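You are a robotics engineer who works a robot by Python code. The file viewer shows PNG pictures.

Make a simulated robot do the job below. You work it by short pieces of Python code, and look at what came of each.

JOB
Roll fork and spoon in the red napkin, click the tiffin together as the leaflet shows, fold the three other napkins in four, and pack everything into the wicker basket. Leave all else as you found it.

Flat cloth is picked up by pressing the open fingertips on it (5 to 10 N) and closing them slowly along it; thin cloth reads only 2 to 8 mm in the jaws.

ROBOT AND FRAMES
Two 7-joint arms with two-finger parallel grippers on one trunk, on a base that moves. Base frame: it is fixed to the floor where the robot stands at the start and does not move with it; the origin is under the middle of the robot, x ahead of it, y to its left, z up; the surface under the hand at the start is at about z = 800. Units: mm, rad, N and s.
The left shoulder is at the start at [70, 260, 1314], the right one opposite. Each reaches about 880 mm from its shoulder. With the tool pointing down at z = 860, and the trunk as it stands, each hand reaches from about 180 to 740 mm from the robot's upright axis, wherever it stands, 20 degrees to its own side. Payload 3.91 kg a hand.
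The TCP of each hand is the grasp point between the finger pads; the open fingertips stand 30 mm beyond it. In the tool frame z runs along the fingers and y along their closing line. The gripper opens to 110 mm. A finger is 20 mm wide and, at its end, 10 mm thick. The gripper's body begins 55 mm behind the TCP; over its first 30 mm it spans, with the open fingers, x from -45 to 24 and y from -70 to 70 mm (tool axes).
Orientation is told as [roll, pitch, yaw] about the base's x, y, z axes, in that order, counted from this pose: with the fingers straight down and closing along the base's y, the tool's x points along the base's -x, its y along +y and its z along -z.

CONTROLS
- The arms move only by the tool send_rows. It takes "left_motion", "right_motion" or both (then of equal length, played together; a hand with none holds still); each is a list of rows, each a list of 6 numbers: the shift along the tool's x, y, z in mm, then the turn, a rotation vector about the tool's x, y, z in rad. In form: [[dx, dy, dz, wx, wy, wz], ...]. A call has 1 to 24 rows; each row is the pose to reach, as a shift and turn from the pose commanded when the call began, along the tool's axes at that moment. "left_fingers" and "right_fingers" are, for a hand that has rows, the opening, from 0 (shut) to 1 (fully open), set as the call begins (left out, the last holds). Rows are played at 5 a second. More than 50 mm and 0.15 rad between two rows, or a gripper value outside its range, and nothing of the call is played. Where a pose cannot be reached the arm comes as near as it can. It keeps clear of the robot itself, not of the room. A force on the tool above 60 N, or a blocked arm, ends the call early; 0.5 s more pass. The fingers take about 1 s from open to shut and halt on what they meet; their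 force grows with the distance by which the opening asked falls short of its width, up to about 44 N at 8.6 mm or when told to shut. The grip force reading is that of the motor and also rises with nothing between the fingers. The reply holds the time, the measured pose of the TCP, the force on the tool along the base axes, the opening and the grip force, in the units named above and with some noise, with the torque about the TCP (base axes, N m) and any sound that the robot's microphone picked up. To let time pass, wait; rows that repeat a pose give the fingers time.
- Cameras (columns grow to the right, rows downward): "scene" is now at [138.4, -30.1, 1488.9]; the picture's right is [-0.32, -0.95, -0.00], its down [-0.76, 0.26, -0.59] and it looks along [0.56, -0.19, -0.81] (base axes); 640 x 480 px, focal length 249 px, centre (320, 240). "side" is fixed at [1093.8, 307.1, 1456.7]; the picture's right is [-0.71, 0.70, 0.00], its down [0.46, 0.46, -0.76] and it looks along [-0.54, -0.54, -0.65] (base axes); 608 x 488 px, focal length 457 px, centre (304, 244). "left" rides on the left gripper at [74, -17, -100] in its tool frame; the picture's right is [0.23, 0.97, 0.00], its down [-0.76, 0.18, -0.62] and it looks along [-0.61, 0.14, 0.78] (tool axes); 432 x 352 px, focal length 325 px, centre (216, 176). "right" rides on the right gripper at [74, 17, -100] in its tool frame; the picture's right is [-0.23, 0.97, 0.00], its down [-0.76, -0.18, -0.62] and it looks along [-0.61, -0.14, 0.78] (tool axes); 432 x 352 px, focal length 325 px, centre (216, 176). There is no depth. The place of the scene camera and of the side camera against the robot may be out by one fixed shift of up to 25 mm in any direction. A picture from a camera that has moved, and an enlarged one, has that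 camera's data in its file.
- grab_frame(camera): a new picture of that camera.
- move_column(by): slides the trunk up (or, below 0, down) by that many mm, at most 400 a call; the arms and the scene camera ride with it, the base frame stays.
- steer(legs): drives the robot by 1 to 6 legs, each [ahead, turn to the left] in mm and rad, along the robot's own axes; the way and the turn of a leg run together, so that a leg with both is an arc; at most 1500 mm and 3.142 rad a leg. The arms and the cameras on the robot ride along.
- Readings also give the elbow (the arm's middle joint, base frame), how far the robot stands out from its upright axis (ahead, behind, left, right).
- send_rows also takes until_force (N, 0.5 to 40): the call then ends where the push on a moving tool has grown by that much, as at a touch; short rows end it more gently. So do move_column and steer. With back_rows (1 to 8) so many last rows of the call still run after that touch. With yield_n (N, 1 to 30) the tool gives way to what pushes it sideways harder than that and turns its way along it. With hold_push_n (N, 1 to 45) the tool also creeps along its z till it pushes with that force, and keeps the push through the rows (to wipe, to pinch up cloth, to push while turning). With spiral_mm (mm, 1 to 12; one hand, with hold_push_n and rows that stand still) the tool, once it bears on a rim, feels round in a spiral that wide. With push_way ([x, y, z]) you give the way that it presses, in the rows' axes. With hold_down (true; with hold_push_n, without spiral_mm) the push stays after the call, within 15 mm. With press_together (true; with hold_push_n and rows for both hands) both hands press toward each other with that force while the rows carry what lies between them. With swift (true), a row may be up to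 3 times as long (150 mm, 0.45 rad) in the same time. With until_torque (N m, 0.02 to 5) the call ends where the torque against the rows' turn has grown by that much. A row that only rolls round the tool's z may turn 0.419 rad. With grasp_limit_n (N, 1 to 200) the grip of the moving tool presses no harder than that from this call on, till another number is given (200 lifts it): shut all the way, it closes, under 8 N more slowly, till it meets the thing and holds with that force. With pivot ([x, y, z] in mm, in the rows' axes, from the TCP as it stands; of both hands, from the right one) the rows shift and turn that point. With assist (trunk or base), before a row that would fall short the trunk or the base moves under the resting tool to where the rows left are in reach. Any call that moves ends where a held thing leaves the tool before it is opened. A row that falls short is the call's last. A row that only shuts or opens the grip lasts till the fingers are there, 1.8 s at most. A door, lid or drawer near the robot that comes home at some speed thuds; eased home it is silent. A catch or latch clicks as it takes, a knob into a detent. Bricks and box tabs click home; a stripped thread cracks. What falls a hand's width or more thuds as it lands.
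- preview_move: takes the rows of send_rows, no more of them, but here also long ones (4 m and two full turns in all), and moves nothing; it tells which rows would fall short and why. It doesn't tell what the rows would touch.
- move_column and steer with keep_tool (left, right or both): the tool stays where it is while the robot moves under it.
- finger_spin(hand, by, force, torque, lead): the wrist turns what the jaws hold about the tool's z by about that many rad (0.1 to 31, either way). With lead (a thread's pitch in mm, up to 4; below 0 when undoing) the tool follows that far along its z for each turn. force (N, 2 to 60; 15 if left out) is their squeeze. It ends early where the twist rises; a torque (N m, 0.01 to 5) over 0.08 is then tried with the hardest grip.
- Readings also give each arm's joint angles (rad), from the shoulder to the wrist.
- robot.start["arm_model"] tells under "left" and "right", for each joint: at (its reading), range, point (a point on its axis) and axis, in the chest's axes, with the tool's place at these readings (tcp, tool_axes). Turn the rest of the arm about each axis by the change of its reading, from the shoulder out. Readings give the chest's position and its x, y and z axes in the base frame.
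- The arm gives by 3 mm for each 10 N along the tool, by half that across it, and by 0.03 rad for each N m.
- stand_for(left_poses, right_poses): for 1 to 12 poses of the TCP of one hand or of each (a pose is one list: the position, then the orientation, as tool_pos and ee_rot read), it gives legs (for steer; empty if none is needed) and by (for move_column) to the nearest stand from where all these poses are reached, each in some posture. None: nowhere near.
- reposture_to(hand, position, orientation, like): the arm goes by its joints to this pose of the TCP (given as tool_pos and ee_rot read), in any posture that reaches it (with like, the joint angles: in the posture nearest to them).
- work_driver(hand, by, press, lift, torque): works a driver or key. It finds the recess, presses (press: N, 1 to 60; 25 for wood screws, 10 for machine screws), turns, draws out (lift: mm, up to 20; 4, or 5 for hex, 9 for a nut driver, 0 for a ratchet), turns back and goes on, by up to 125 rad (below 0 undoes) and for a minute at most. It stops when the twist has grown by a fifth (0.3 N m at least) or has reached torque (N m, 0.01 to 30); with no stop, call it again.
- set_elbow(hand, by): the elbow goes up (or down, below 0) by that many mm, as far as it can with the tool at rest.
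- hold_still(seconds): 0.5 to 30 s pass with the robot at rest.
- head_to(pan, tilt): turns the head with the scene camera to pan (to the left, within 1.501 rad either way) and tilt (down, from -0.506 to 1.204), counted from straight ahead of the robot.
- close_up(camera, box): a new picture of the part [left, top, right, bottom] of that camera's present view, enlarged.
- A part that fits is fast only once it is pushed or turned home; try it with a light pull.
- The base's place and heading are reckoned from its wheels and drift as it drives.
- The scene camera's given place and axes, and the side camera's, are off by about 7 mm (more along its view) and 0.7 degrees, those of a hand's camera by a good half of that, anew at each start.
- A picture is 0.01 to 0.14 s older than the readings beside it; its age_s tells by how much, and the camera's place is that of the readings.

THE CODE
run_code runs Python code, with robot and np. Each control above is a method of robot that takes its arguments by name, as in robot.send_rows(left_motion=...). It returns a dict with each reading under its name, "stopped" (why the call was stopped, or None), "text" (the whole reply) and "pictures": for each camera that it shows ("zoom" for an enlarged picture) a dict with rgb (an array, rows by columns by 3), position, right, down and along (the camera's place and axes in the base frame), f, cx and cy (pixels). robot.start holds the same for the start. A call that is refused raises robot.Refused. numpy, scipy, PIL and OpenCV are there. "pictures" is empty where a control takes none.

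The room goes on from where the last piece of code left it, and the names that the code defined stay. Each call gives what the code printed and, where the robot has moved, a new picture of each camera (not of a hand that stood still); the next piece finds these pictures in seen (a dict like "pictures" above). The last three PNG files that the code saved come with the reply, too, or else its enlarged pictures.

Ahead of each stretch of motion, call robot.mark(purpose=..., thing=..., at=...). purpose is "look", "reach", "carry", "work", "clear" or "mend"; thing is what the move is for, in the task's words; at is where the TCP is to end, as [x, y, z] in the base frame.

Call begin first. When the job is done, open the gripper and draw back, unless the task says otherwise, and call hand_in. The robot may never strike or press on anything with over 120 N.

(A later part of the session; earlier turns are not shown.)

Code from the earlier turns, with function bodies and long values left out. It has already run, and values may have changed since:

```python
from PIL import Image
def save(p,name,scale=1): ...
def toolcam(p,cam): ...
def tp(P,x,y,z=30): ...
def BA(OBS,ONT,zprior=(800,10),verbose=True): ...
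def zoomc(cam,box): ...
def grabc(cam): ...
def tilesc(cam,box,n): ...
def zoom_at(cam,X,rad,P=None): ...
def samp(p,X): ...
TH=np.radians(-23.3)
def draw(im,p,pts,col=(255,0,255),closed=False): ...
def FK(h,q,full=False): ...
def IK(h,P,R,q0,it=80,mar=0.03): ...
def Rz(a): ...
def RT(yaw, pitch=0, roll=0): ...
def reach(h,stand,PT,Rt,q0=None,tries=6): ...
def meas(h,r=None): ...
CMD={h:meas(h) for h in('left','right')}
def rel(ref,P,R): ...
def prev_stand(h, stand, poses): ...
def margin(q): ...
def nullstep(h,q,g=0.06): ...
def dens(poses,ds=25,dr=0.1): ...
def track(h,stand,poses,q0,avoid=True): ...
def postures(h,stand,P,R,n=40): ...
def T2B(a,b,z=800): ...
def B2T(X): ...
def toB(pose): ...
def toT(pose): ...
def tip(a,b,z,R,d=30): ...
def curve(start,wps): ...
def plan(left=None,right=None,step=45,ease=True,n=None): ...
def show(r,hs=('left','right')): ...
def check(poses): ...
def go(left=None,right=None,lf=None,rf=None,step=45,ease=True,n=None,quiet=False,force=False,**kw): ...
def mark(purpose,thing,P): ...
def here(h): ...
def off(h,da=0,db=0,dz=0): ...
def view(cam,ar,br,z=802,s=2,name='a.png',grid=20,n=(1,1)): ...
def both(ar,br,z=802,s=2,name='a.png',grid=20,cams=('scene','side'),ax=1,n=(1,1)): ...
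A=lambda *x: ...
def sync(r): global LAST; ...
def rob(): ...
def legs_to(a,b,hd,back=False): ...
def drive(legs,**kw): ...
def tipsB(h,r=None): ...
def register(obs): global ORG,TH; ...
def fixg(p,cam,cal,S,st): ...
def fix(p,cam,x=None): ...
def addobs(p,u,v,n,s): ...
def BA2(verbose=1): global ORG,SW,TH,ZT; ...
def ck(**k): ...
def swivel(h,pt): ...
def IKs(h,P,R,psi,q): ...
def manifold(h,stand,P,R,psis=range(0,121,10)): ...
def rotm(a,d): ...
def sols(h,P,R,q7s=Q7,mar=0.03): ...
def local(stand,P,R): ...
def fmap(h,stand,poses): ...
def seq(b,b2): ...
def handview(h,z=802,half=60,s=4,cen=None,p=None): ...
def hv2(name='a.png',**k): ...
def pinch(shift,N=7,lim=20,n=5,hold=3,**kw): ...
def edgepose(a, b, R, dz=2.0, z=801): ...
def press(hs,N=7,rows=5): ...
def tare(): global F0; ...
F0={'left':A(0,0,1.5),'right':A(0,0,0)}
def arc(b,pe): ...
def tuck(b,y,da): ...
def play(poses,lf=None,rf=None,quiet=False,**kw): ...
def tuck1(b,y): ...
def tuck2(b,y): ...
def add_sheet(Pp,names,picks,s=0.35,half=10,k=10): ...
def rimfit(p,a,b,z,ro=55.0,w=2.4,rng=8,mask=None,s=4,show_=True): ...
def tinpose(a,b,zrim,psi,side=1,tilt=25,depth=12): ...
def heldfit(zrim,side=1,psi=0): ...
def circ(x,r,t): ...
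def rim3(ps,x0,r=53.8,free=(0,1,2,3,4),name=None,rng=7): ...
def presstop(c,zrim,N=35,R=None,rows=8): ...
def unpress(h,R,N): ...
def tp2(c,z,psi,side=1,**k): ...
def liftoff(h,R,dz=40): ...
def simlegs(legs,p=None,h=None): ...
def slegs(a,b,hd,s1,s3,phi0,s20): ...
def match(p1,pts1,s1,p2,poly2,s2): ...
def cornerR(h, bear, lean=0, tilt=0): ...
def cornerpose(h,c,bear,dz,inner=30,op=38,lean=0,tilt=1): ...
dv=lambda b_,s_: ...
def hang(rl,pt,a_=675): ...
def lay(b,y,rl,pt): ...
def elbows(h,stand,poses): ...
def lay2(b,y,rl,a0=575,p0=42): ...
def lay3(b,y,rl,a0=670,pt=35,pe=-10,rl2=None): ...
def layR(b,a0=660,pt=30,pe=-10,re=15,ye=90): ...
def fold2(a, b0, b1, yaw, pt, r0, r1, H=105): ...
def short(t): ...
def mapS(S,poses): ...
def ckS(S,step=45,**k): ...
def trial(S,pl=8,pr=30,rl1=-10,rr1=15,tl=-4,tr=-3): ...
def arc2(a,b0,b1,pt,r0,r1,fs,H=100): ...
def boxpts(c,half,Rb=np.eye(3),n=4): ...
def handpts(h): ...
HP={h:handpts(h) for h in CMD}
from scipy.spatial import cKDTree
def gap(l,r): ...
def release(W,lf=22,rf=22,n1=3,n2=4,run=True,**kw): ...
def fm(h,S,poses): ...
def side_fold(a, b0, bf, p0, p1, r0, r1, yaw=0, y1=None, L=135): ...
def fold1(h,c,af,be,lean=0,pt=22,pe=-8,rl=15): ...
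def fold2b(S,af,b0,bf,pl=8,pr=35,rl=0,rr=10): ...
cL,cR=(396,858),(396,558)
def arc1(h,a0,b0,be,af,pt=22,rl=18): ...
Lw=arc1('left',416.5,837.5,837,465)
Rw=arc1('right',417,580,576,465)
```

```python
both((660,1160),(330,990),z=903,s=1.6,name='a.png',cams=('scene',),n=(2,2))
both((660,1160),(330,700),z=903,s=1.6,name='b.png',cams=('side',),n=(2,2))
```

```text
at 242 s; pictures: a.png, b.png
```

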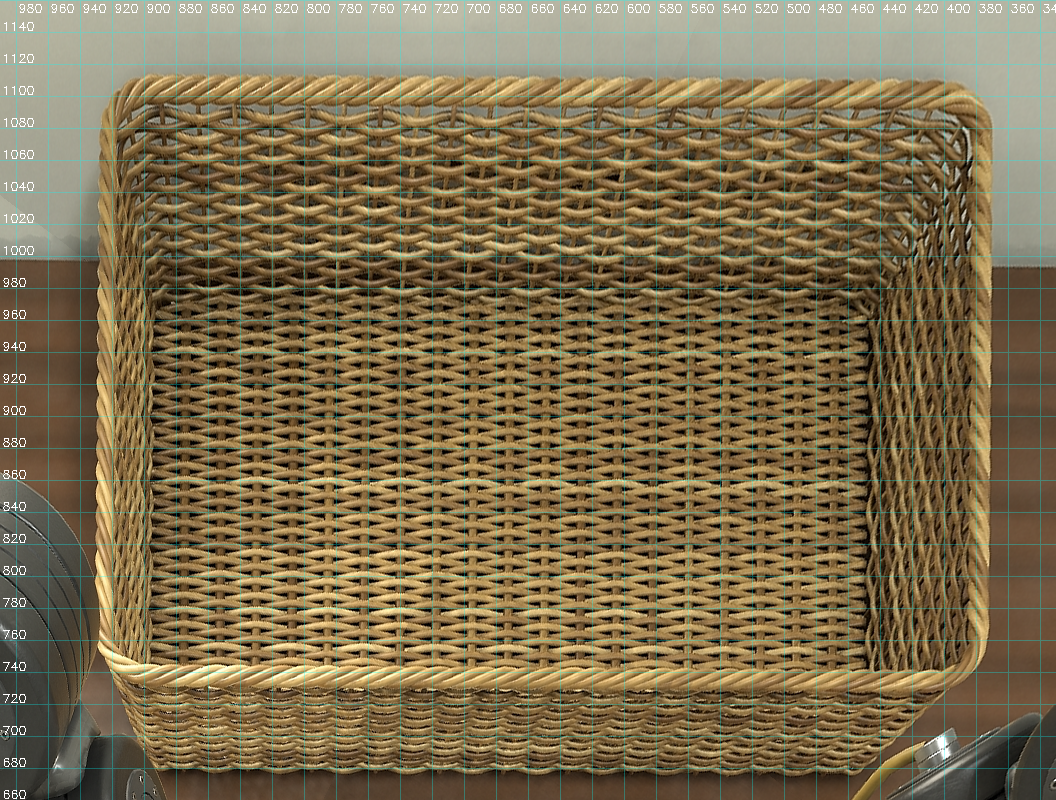

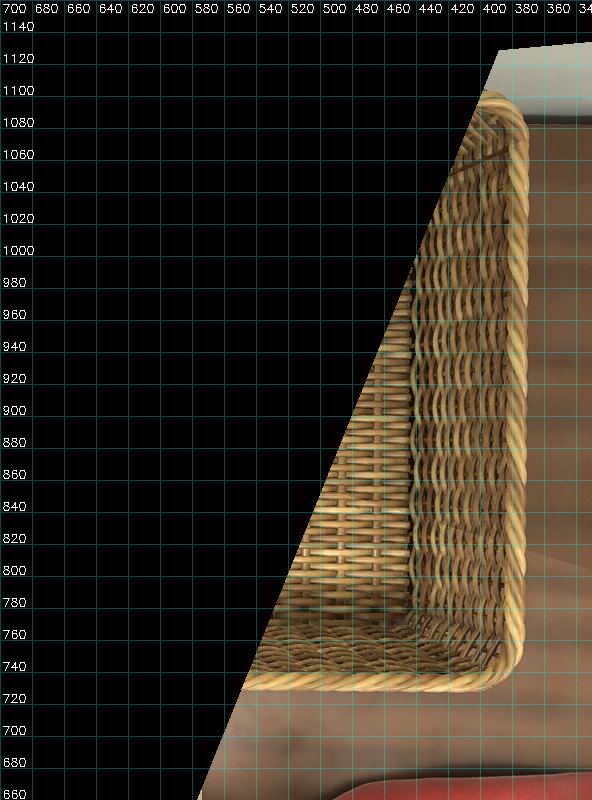

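```python
def rect(a0,a1,b0,b1,z,d=4):
    A_=np.arange(a0,a1,d);B_=np.arange(b0,b1,d)
    return np.vstack([np.c_[A_,0*A_+b0,0*A_+z],np.c_[A_,0*A_+b1,0*A_+z],np.c_[0*B_+a0,B_,0*B_+z],np.c_[0*B_+a1,B_,0*B_+z]])
BK=cKDTree(np.vstack([rect(735+21*f,1104-18*f,377+22*f,925-20*f,903-100*f) for f in np.linspace(0,1,21)]))
def bgap(h,pose,op=2):
    Pq=np.vstack([HP[h][np.abs(HP[h][:,2]+12)>42.1],boxpts(A(0,op/2+6,-12),A(10,6,42),n=6),boxpts(A(0,-op/2-6,-12),A(10,6,42),n=6),boxpts(A(0,0,-55),A(25,70,0.1),n=9)])
    return round(float(BK.query(Pq@pose[1].T+pose[0])[0].min()-7))
Lw=[tip(600,830,852,RT(-90,8,-18)),tip(646,827,811,RT(-90,7,-18))];Rw=[tip(600,568,852,RT(90,8,19)),tip(646,565,811,RT(90,7,20))]
print([bgap('left',x) for x in Lw],[bgap('right',x) for x in Rw])
mark('work','white napkin',Lw[-1][0])
r=go(left=Lw,right=Rw,step=26)
both((440,760),(500,920),s=2,name='a.png',cams=('scene',),n=(1,1))
hv2('b.png',half=60,z=803,s=4)
```

```text
[76, 23] [76, 23]
left T [641.8 835.7 839.5] zdir [0.13, -0.31, -0.94] open 1.6 grip 23.2 F [-0.4 -0.7  0.5] q [1.22, 0.36, -2.11, 1.37, -0.52, -0.25, 1.29] elb [ 587. 1095. 1245.]
right T [642.8 555.1 838.3] zdir [0.12, 0.34, -0.93] open 1.6 grip 22.2 F [-0.6  0.5  0.9] q [1.13, 0.02, -2.01, 0.39, -0.76, 0.51, 0.31] elb [ 400.  516. 1210.]
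t 244.0 chest z 1384.3 stopped None ["left joints allow a turn about the tool's z of: [4.538, -3.84]", "right joints allow a turn about the tool's z of: [2.793, -3.84]"]
at 244 s; pictures: scene, right, left, side, a.png, b.png
```

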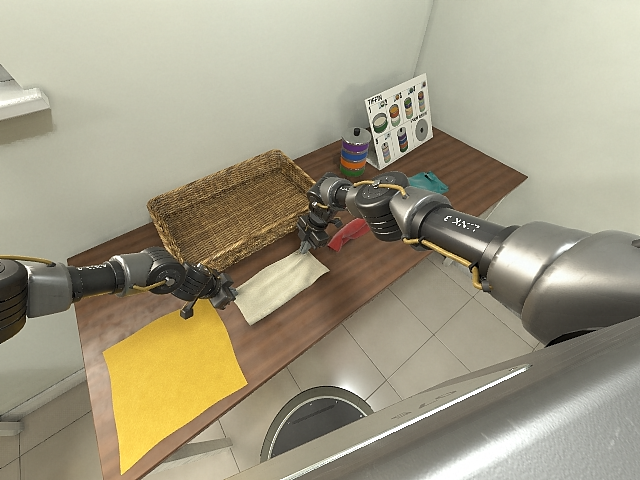

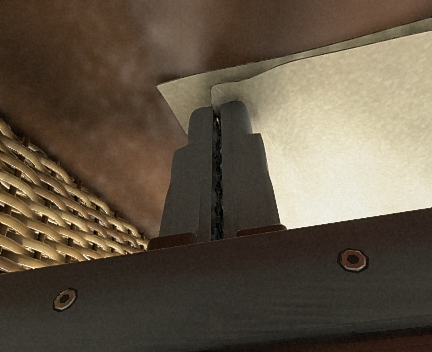

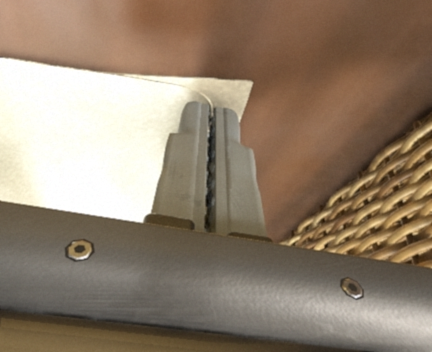

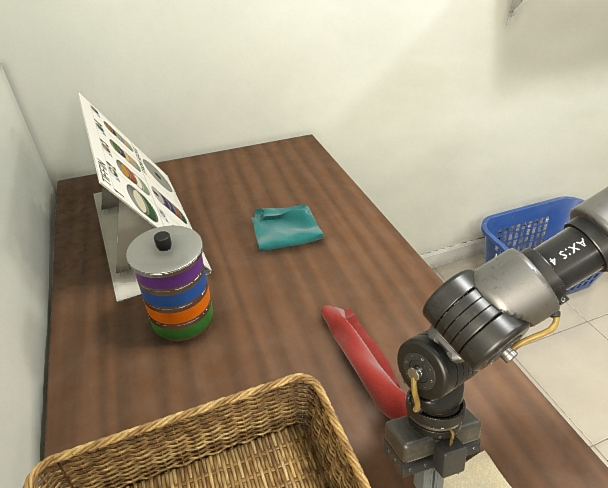

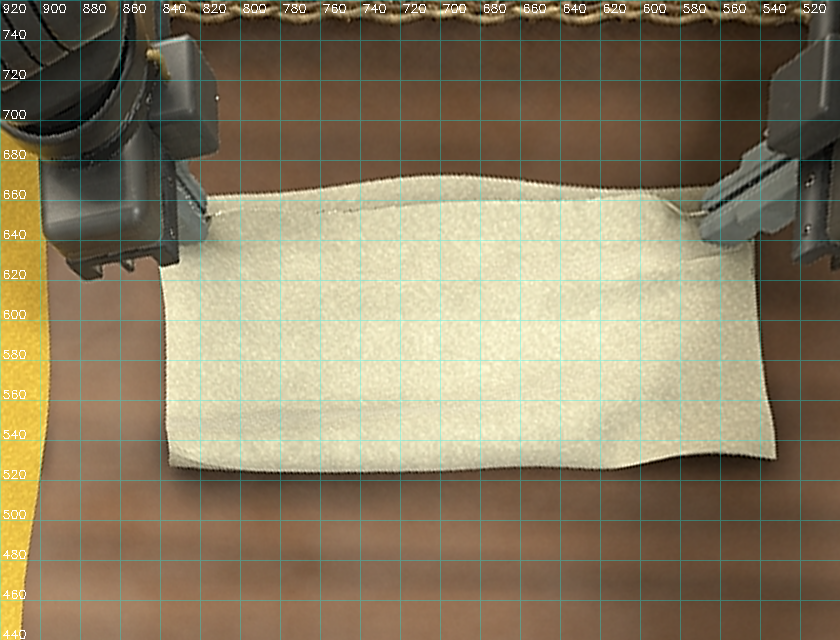

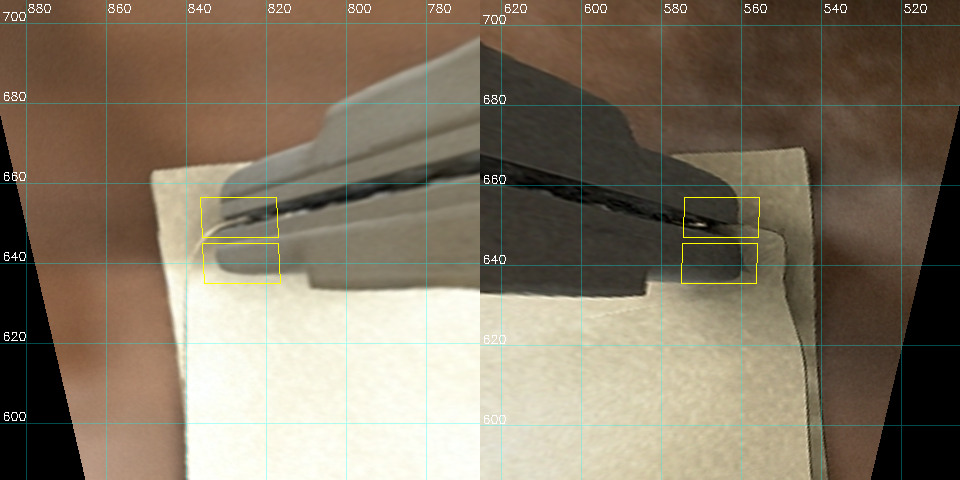

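```python
p,hd=rob();S=(p[0],p[1],hd,p[2])
W=dict(left=[tip(654,828,812,RT(-90,9,-18)),tip(665,830,820,RT(-90,13,-18)),tip(664,834,858,RT(-100,14,-12))],right=[tip(654,564,812,RT(90,9,20)),tip(665,562,820,RT(90,13,20)),tip(655,572,858,RT(82,16,16))])
print([bgap('left',x,18) for x in W['left']],[bgap('right',x,18) for x in W['right']])
for S2 in(S,(S[0],S[1],-23,S[3]),(S[0]+45,S[1]-15,-19,S[3])):
  for pl,pr,rl,bf in((14,38,0,790),(14,38,-8,790),(16,40,0,805)):
    lg,la=side_fold(637,841,bf,pl,pl,-4,rl,L=118,yaw=-180);rg,ra=side_fold(537,834,bf,pr,pr,-3,10,L=118)
    print(np.round(S2),pl,pr,rl,bf,'gap',min(gap(l,r) for l,r in zip(lg+la,rg+ra)),'basket',min(bgap('left',x,34) for x in lg+la),'grip',ckS(S2,left=W['left']+lg,right=W['right']+rg),'| all',ckS(S2,left=W['left']+lg+la,right=W['right']+rg+ra))
```

```text
[18, 14, 47] [18, 14, 51]
[  87.  869.  -18. 1384.] 14 38 0 790 gap 46.5 basket 44 grip OK | all OK
[  87.  869.  -18. 1384.] 14 38 -8 790 gap 46.5 basket 44 grip OK | all OK
[  87.  869.  -18. 1384.] 16 40 0 805 gap 45.4 basket 49 grip OK | all OK
[  87.  869.  -23. 1384.] 14 38 0 790 gap 46.5 basket 44 grip OK | all OK
[  87.  869.  -23. 1384.] 14 38 -8 790 gap 46.5 basket 44 grip OK | all OK
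[  87.  869.  -23. 1384.] 16 40 0 805 gap 45.4 basket 49 grip OK | all OK
[ 132.  854.  -19. 1384.] 14 38 0 790 gap 46.5 basket 44 grip OK | all OK
[ 132.  854.  -19. 1384.] 14 38 -8 790 gap 46.5 basket 44 grip OK | all OK
[ 132.  854.  -19. 1384.] 16 40 0 805 gap 45.4 basket 49 grip OK | all OK
at 244 s; pictures: scene, side
```

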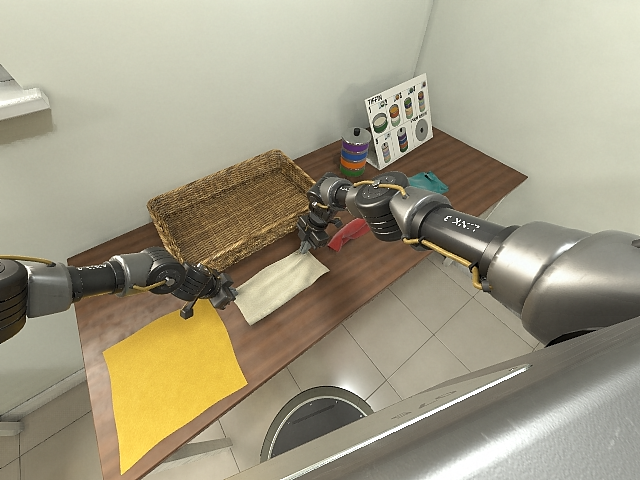

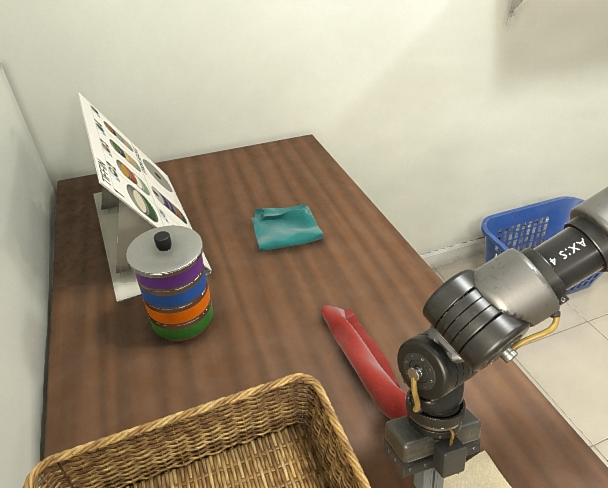

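```python
RL=RT(-180,14,-4);RR=RT(0,38,-3)
mark('clear','white napkin',W['left'][-1][0])
r=release(W,18,18,quiet=True)
Lw=[tip(655,838,858,RT(-140,14,-8)),edgepose(637,841,RL,42)];Rw=[tip(590,700,866,RT(40,28,6)),edgepose(537,834,RR,42)]
ps=plan(left=Lw,right=Rw);g_=[gap(l,r) for l,r in zip(ps['left'],ps['right'])];print(min(g_),min(bgap('left',toT(x),34) for x in ps['left']))
mark('reach','white napkin',Lw[-1][0])
if min(g_)>25: r=go(left=Lw,right=Rw,lf=34,rf=34)
hv2('b.png',half=60,z=804,s=4)
both((440,760),(500,920),s=2,name='a.png',cams=('scene',),n=(1,1))
```

```text
OK [231.9, 232.5, 233.2, 235.4, 231.0, 222.5, 212.5]
42.2 42
left T [639.9 843.7 873.7] zdir [0.24, -0.07, -0.97] open 33.6 grip 0.0 F [ 0.3 -0.1  0.1] q [1.34, 0.23, -2.17, 1.46, -0.82, -0.4, -0.02] elb [ 595. 1044. 1282.]
right T [526.5 835.8 871.5] zdir [0.61, -0.04, -0.79] open 33.6 grip 0.2 F [-0.6  0.2 -0.3] q [0.74, -0.02, -1.7, 1.48, -0.31, -1.32, 1.72] elb [ 325.  559. 1103.]
t 248.9 chest z 1384.5 stopped None ["left joints allow a turn about the tool's z of: [3.142, -6.109]", "right joints allow a turn about the tool's z of: [2.793, -2.618]"]
at 249 s; pictures: scene, right, left, side, b.png, a.png
```

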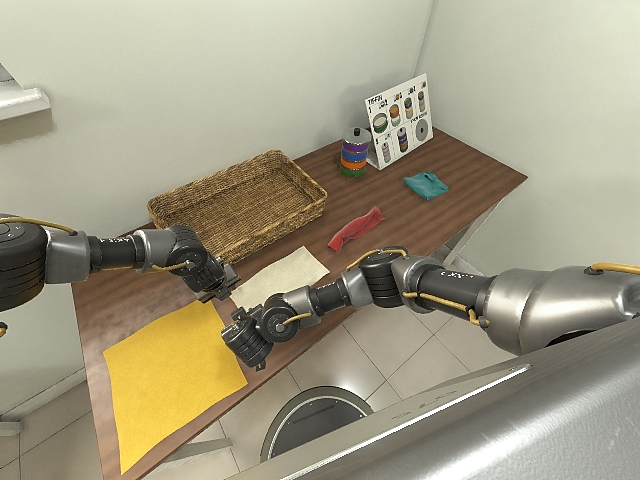

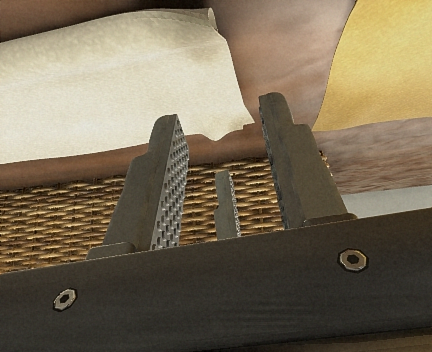

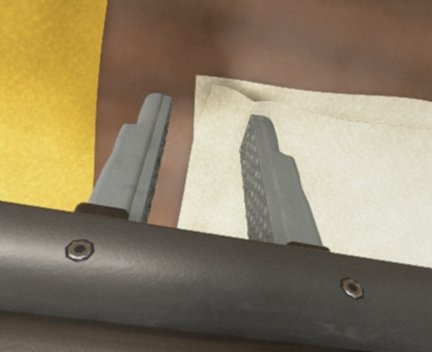

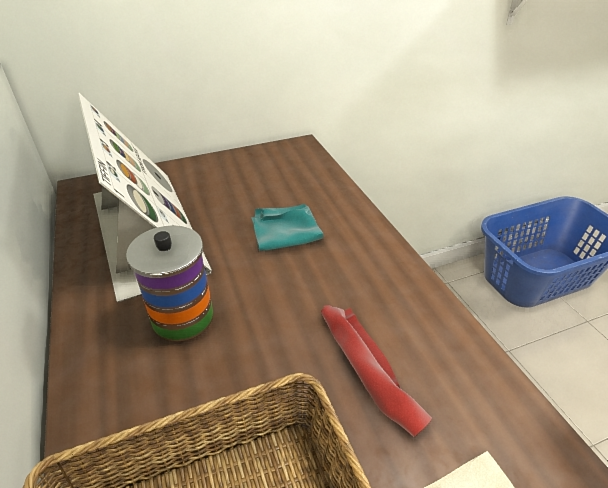

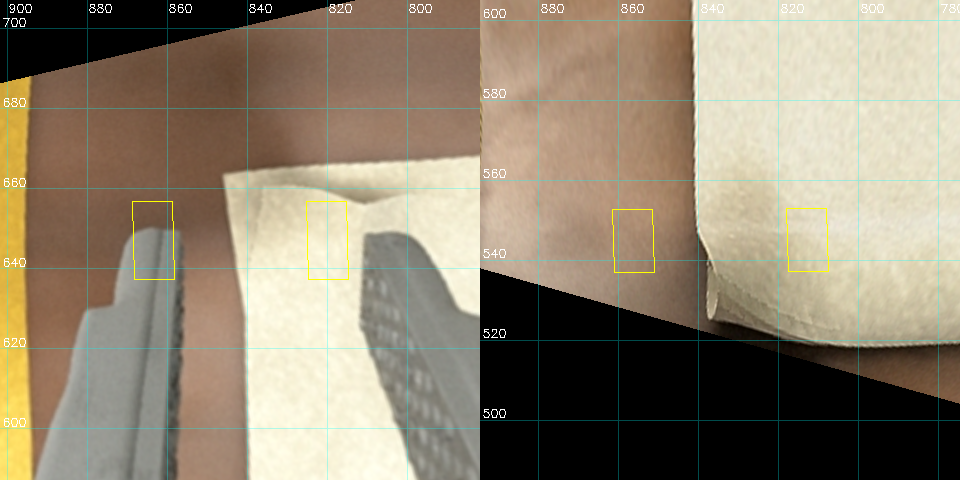

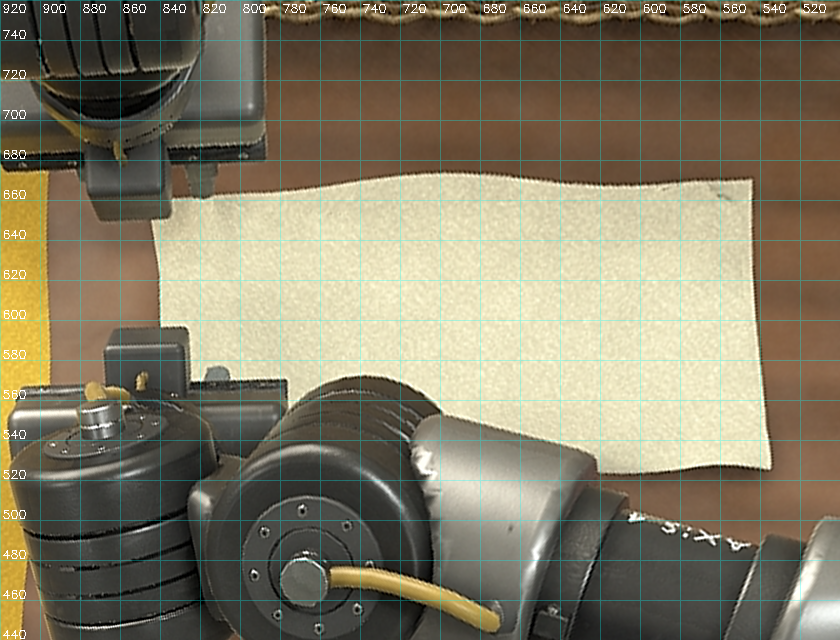

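```python
tare();RL=RT(-180,14,-3)
Lw=[edgepose(634,833,RL,16),edgepose(634,833,RL,3)];Rw=[edgepose(533,832,RR,16),edgepose(533,832,RR,3)]
mark('reach','white napkin',Lw[-1][0])
r=go(left=Lw,right=Rw,step=20,quiet=True)
def press2(N=7,rows=5):
    # both hands; the way is given in tool axes, so each hand is pressed along its own z
    for k in range(3):
        r=play({h:[CMD[h]]*(rows if k==0 else 3) for h in CMD},hold_push_n=N,quiet=True)
        if all(r[h+'_contact_force'][2]-F0[h][2]>0.55*N for h in CMD):break
    show(r);print({h:(Rz(-TH)@np.array(r[h+'_ft_torque'])).round(2).tolist() for h in CMD});return r
r=press2(7)
hv2('a.png',half=45,z=803)
```

```text
left T [637.1 834.2 832.5] zdir [0.24, -0.04, -0.97] open 33.6 grip 0.7 F [-1.   1.   7.5] q [1.25, 0.16, -2.19, 1.3, -0.78, -0.38, -0.08] elb [ 580. 1021. 1249.]
right T [524.7 833.7 830.9] zdir [0.61, -0.04, -0.79] open 33.6 grip 0.1 F [-3.6 -1.4  4.8] q [0.76, -0.05, -1.83, 1.34, -0.24, -1.2, 1.78] elb [ 331.  569. 1106.]
t 251.2 chest z 1384.2 stopped None ["left joints allow a turn about the tool's z of: [3.142, -6.109]", "right joints allow a turn about the tool's z of: [2.443, -2.094]"]
{'left': [0.23, 0.07, 0.05], 'right': [0.01, 0.0, 0.0]}
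at 251 s; pictures: scene, right, left, side, a.png
```

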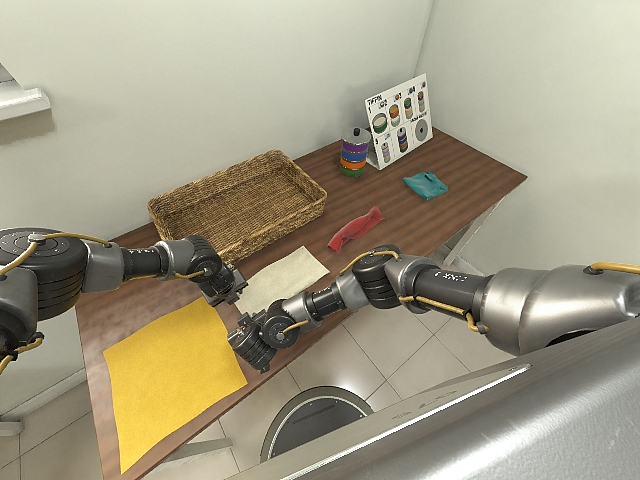

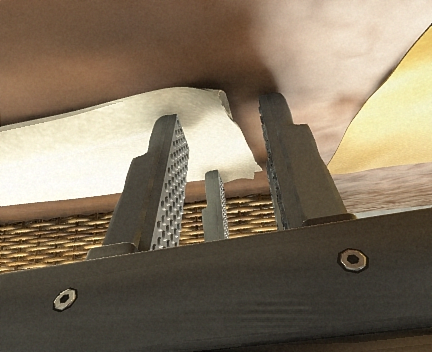

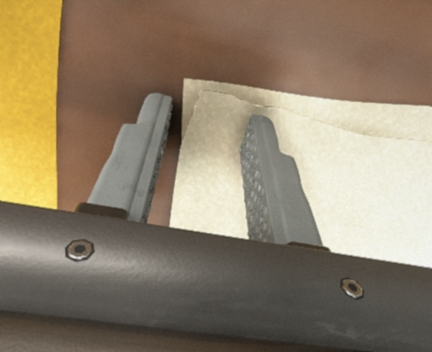

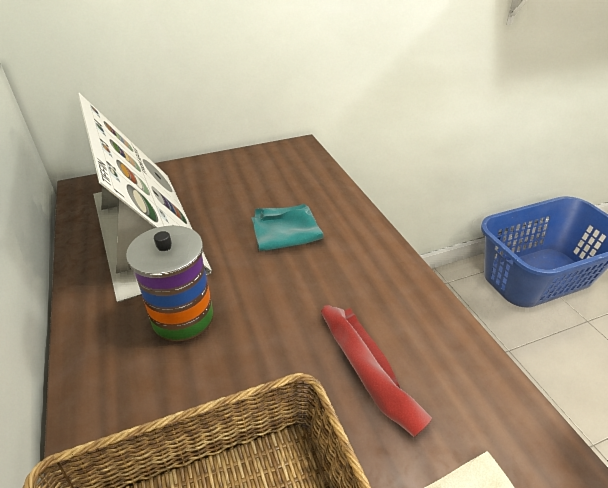

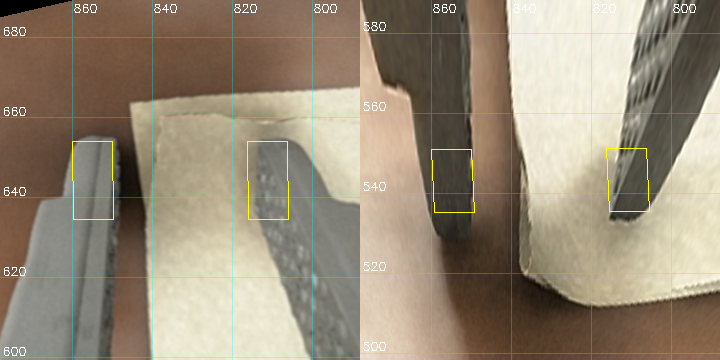

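```python
mark('work','white napkin',off('left',0,-15)[0])
r=pinch({'left':(0,-15),'right':(0,-15)},8,lim=20,n=5,hold=4)
Image.fromarray(np.hstack([zoomc('left',[120,20,320,183])['rgb'],zoomc('right',[120,20,320,183])['rgb']])).resize((1728,704)).save('a.png')
```

```text
left T [636.5 818.4 833.1] zdir [0.24, -0.05, -0.97] open 2.0 grip 23.1 F [-0.9 -0.9  7.5] q [1.25, 0.13, -2.18, 1.26, -0.79, -0.36, -0.08] elb [ 577. 1011. 1247.]
right T [528.  818.4 831.5] zdir [0.62, -0.05, -0.78] open 1.8 grip 23.2 F [ 1.4 -1.3 12.3] q [0.78, -0.02, -1.84, 1.37, -0.22, -1.2, 1.78] elb [ 331.  557. 1109.]
t 254.0 chest z 1384.1 stopped None ["left joints allow a turn about the tool's z of: [3.142, -5.934]", "right joints allow a turn about the tool's z of: [2.618, -2.094]"]
at 254 s; pictures: scene, right, left, side, a.png
```

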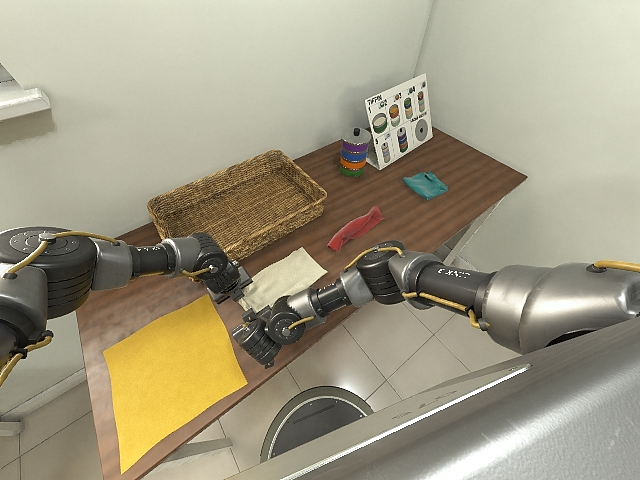

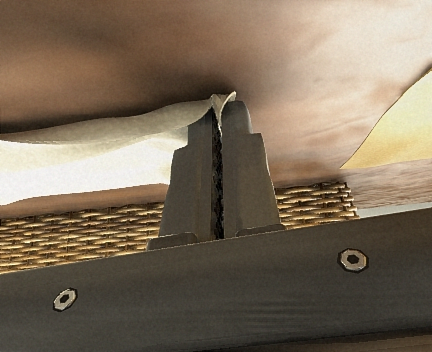

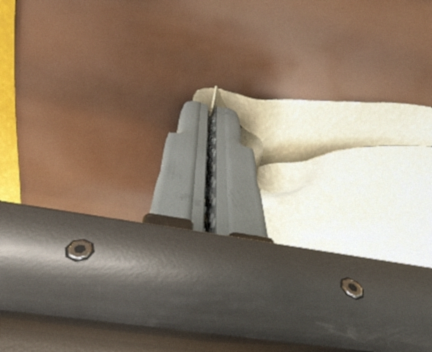

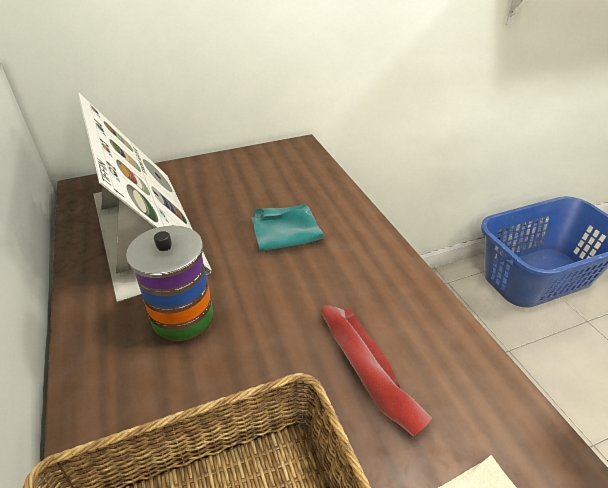

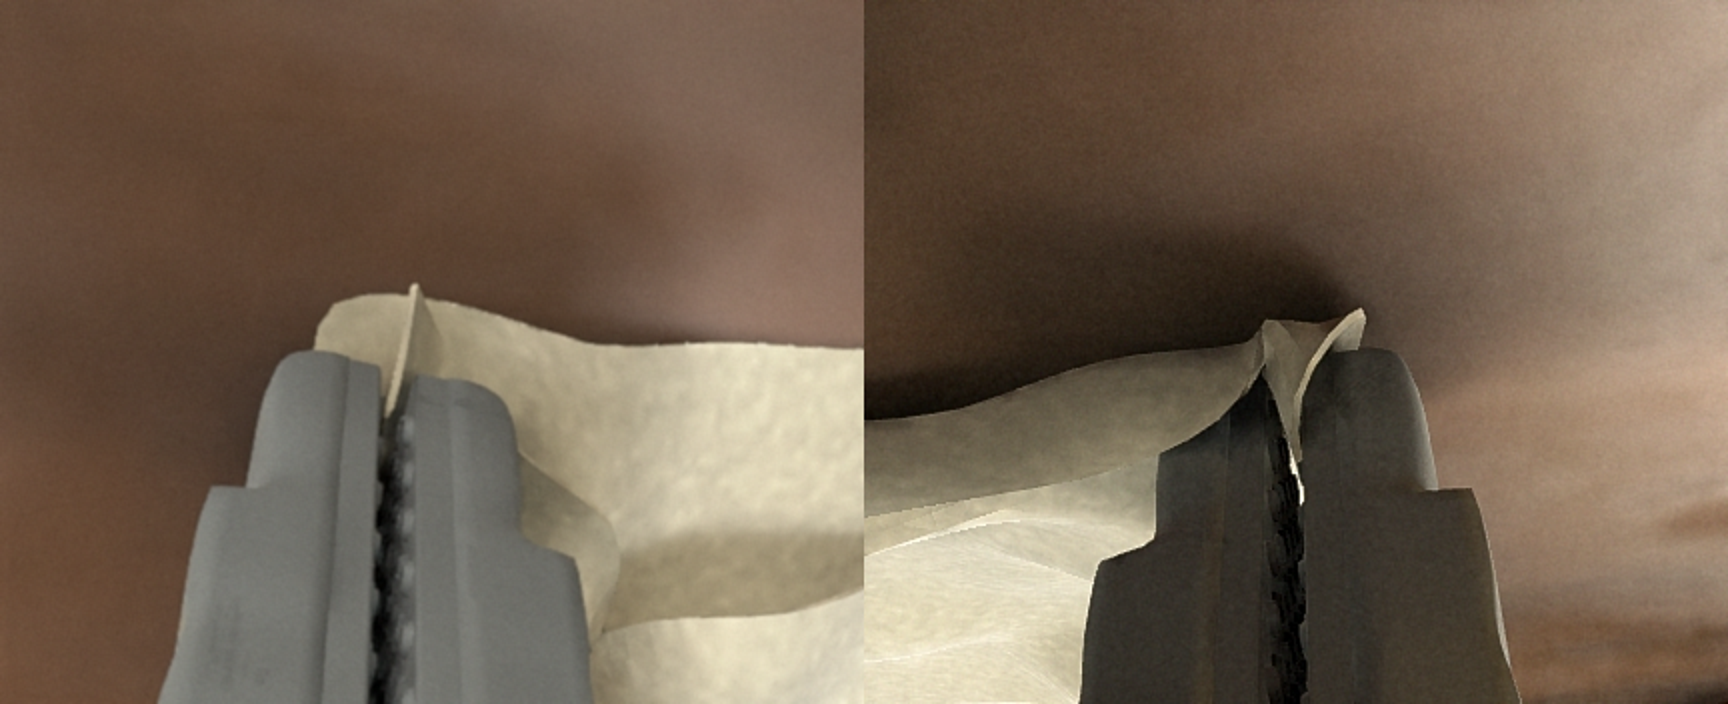

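```python
for h,R in(('left',RL),('right',RR)): CMD[h]=(meas(h)[0],Rz(TH)@R)
Lw=[edgepose(634,816,RL,42)];Rw=[edgepose(538,816,RR,42)]
mark('work','white napkin',Lw[-1][0])
r=go(left=Lw,right=Rw,step=22)
Image.fromarray(np.hstack([zoomc('left',[80,0,360,228])['rgb'],zoomc('right',[80,0,360,228])['rgb']])).resize((1728,704)).save('a.png')
save(zoom_at('scene',T2B(610,780,820),90),'b.png',1.5)
```

```text
OFF right [-0.9 -1.1 -4. ]
left T [636.6 818.2 871.6] zdir [0.24, -0.05, -0.97] open 2.0 grip 22.5 F [-2.  -0.7  0.3] q [1.32, 0.16, -2.14, 1.38, -0.87, -0.38, -0.01] elb [ 589. 1019. 1273.]
right T [527.1 816.2 868.8] zdir [0.62, -0.04, -0.79] open 1.8 grip 21.9 F [ 1.3  0.  -0.2] q [0.76, 0.03, -1.71, 1.5, -0.31, -1.3, 1.74] elb [ 325.  541. 1106.]
t 254.9 chest z 1383.9 stopped None ["left joints allow a turn about the tool's z of: [3.142, -6.109]", "right joints allow a turn about the tool's z of: [2.967, -6.109]"]
at 255 s; pictures: scene, right, left, side, a.png, b.png
```

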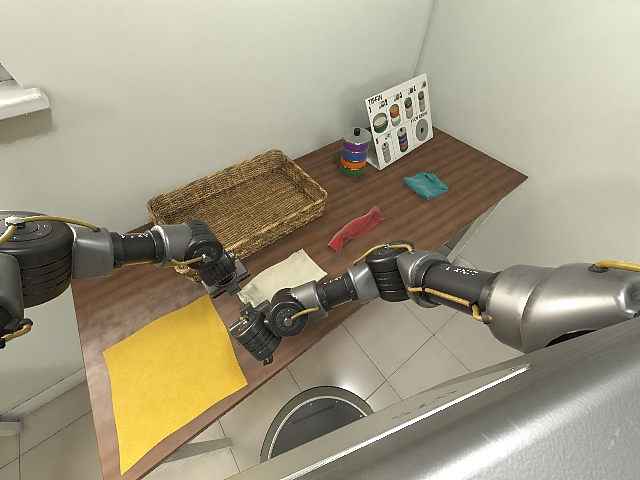

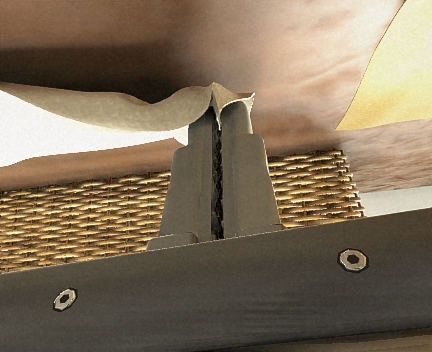

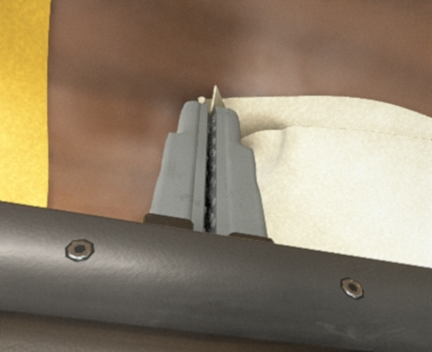

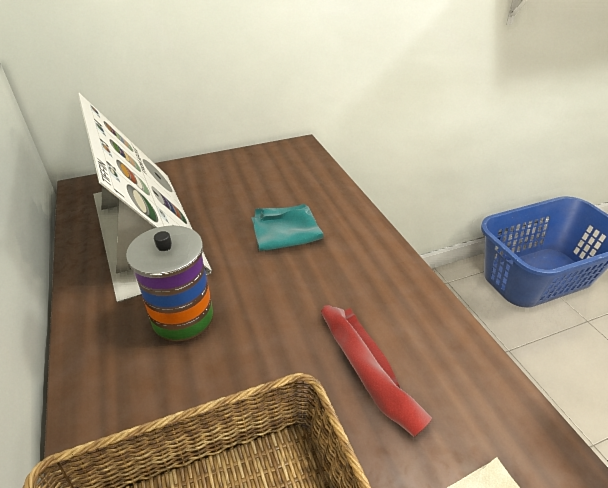

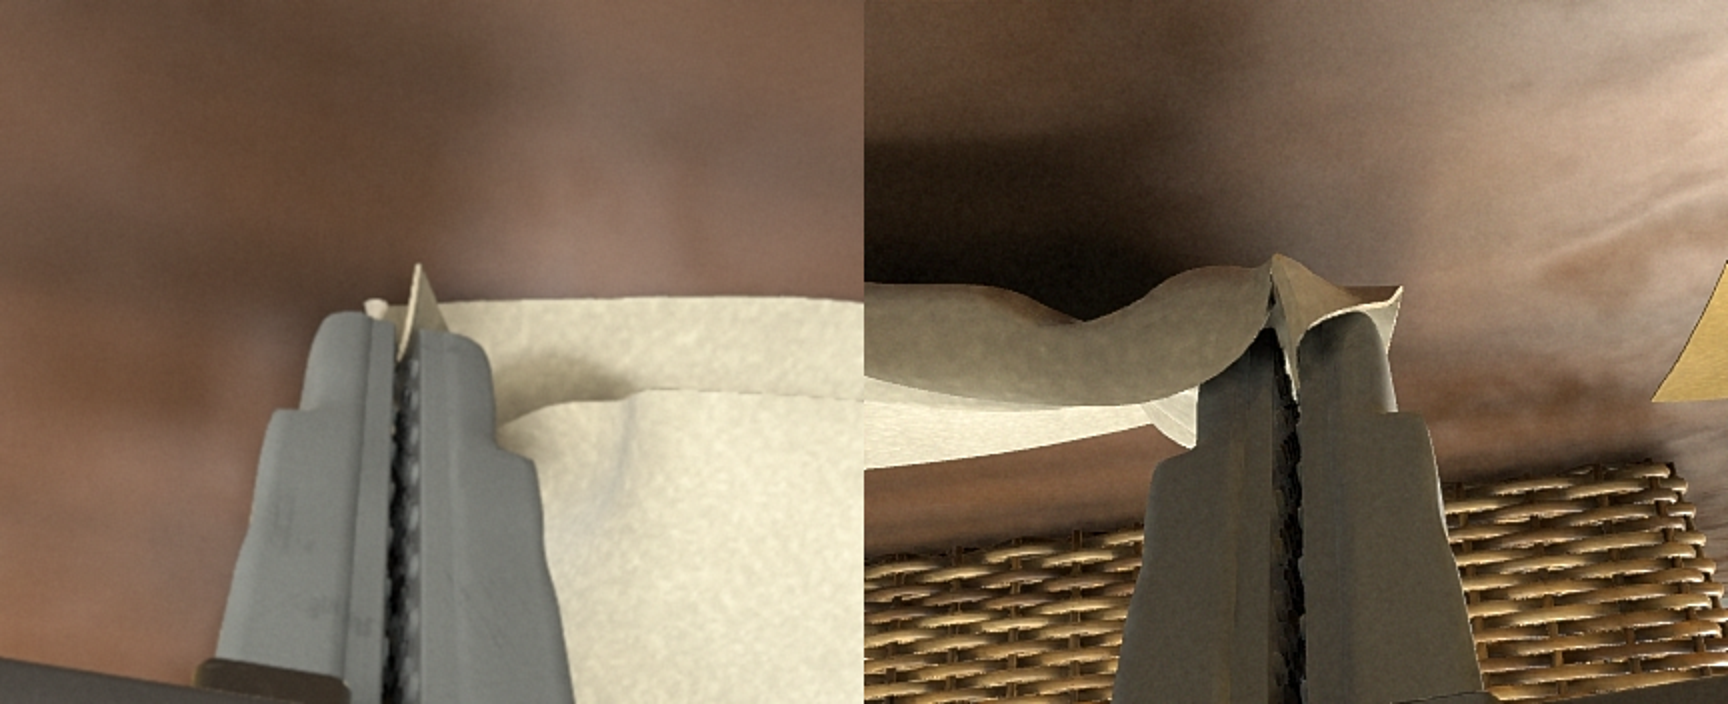

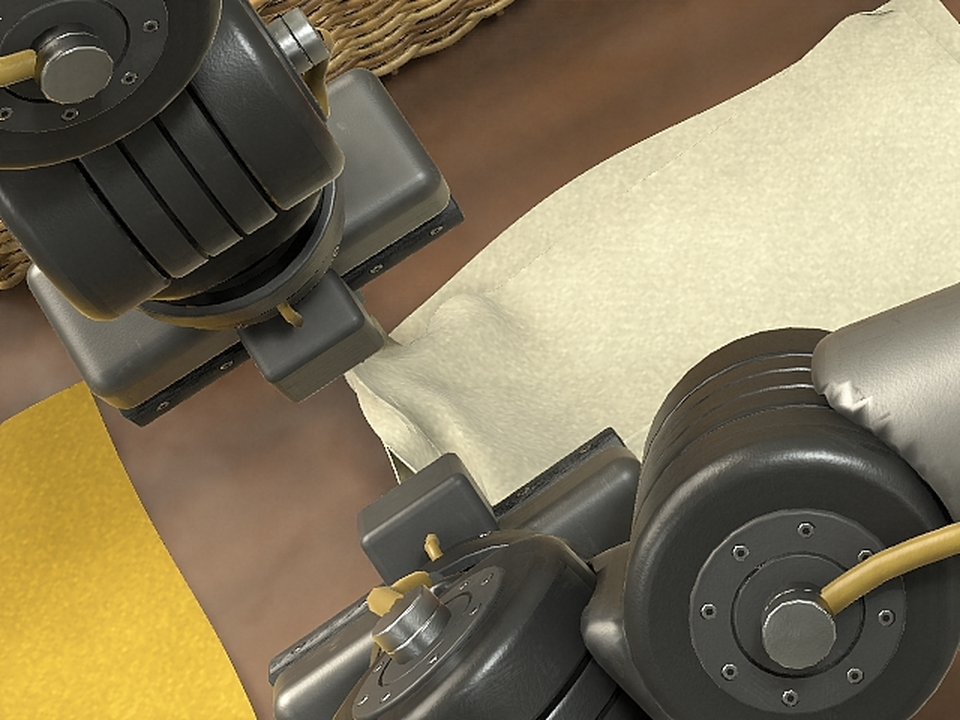

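```python
Lw=[edgepose(634,808,RT(-180,14,-3),85),edgepose(634,785,RT(-180,14,-2),122)];Rw=[edgepose(537,808,RT(0,38,-2),85),edgepose(537,785,RT(0,38,0),122)]
mark('work','white napkin',Lw[-1][0])
r=go(left=Lw,right=Rw,step=26)
Image.fromarray(np.hstack([zoomc('left',[80,0,360,228])['rgb'],zoomc('right',[80,0,360,228])['rgb']])).resize((1728,704)).save('a.png')
save(zoom_at('scene',T2B(610,740,850),130),'b.png',1.5)
both((440,760),(500,920),s=2,name='c.png',cams=('scene',),n=(1,1))
```

```text
left T [637.1 786.2 954.6] zdir [0.24, -0.04, -0.97] open 2.0 grip 21.9 F [-1.5 -0.4  0.3] q [1.47, 0.12, -2.06, 1.49, -1.05, -0.3, 0.13] elb [ 597.  997. 1332.]
right T [527.  785.7 952.5] zdir [0.61, 0.0, -0.79] open 1.8 grip 22.4 F [ 1.4 -0.  -0.6] q [0.6, 0.13, -1.27, 1.8, -0.53, -1.46, 1.56] elb [ 277.  514. 1075.]
t 256.5 chest z 1384.0 stopped None ["left joints allow a turn about the tool's z of: [3.316, -3.142]", "right joints allow a turn about the tool's z of: [3.316, -6.283]"]
at 257 s; pictures: scene, right, left, side, a.png, b.png, c.png
```

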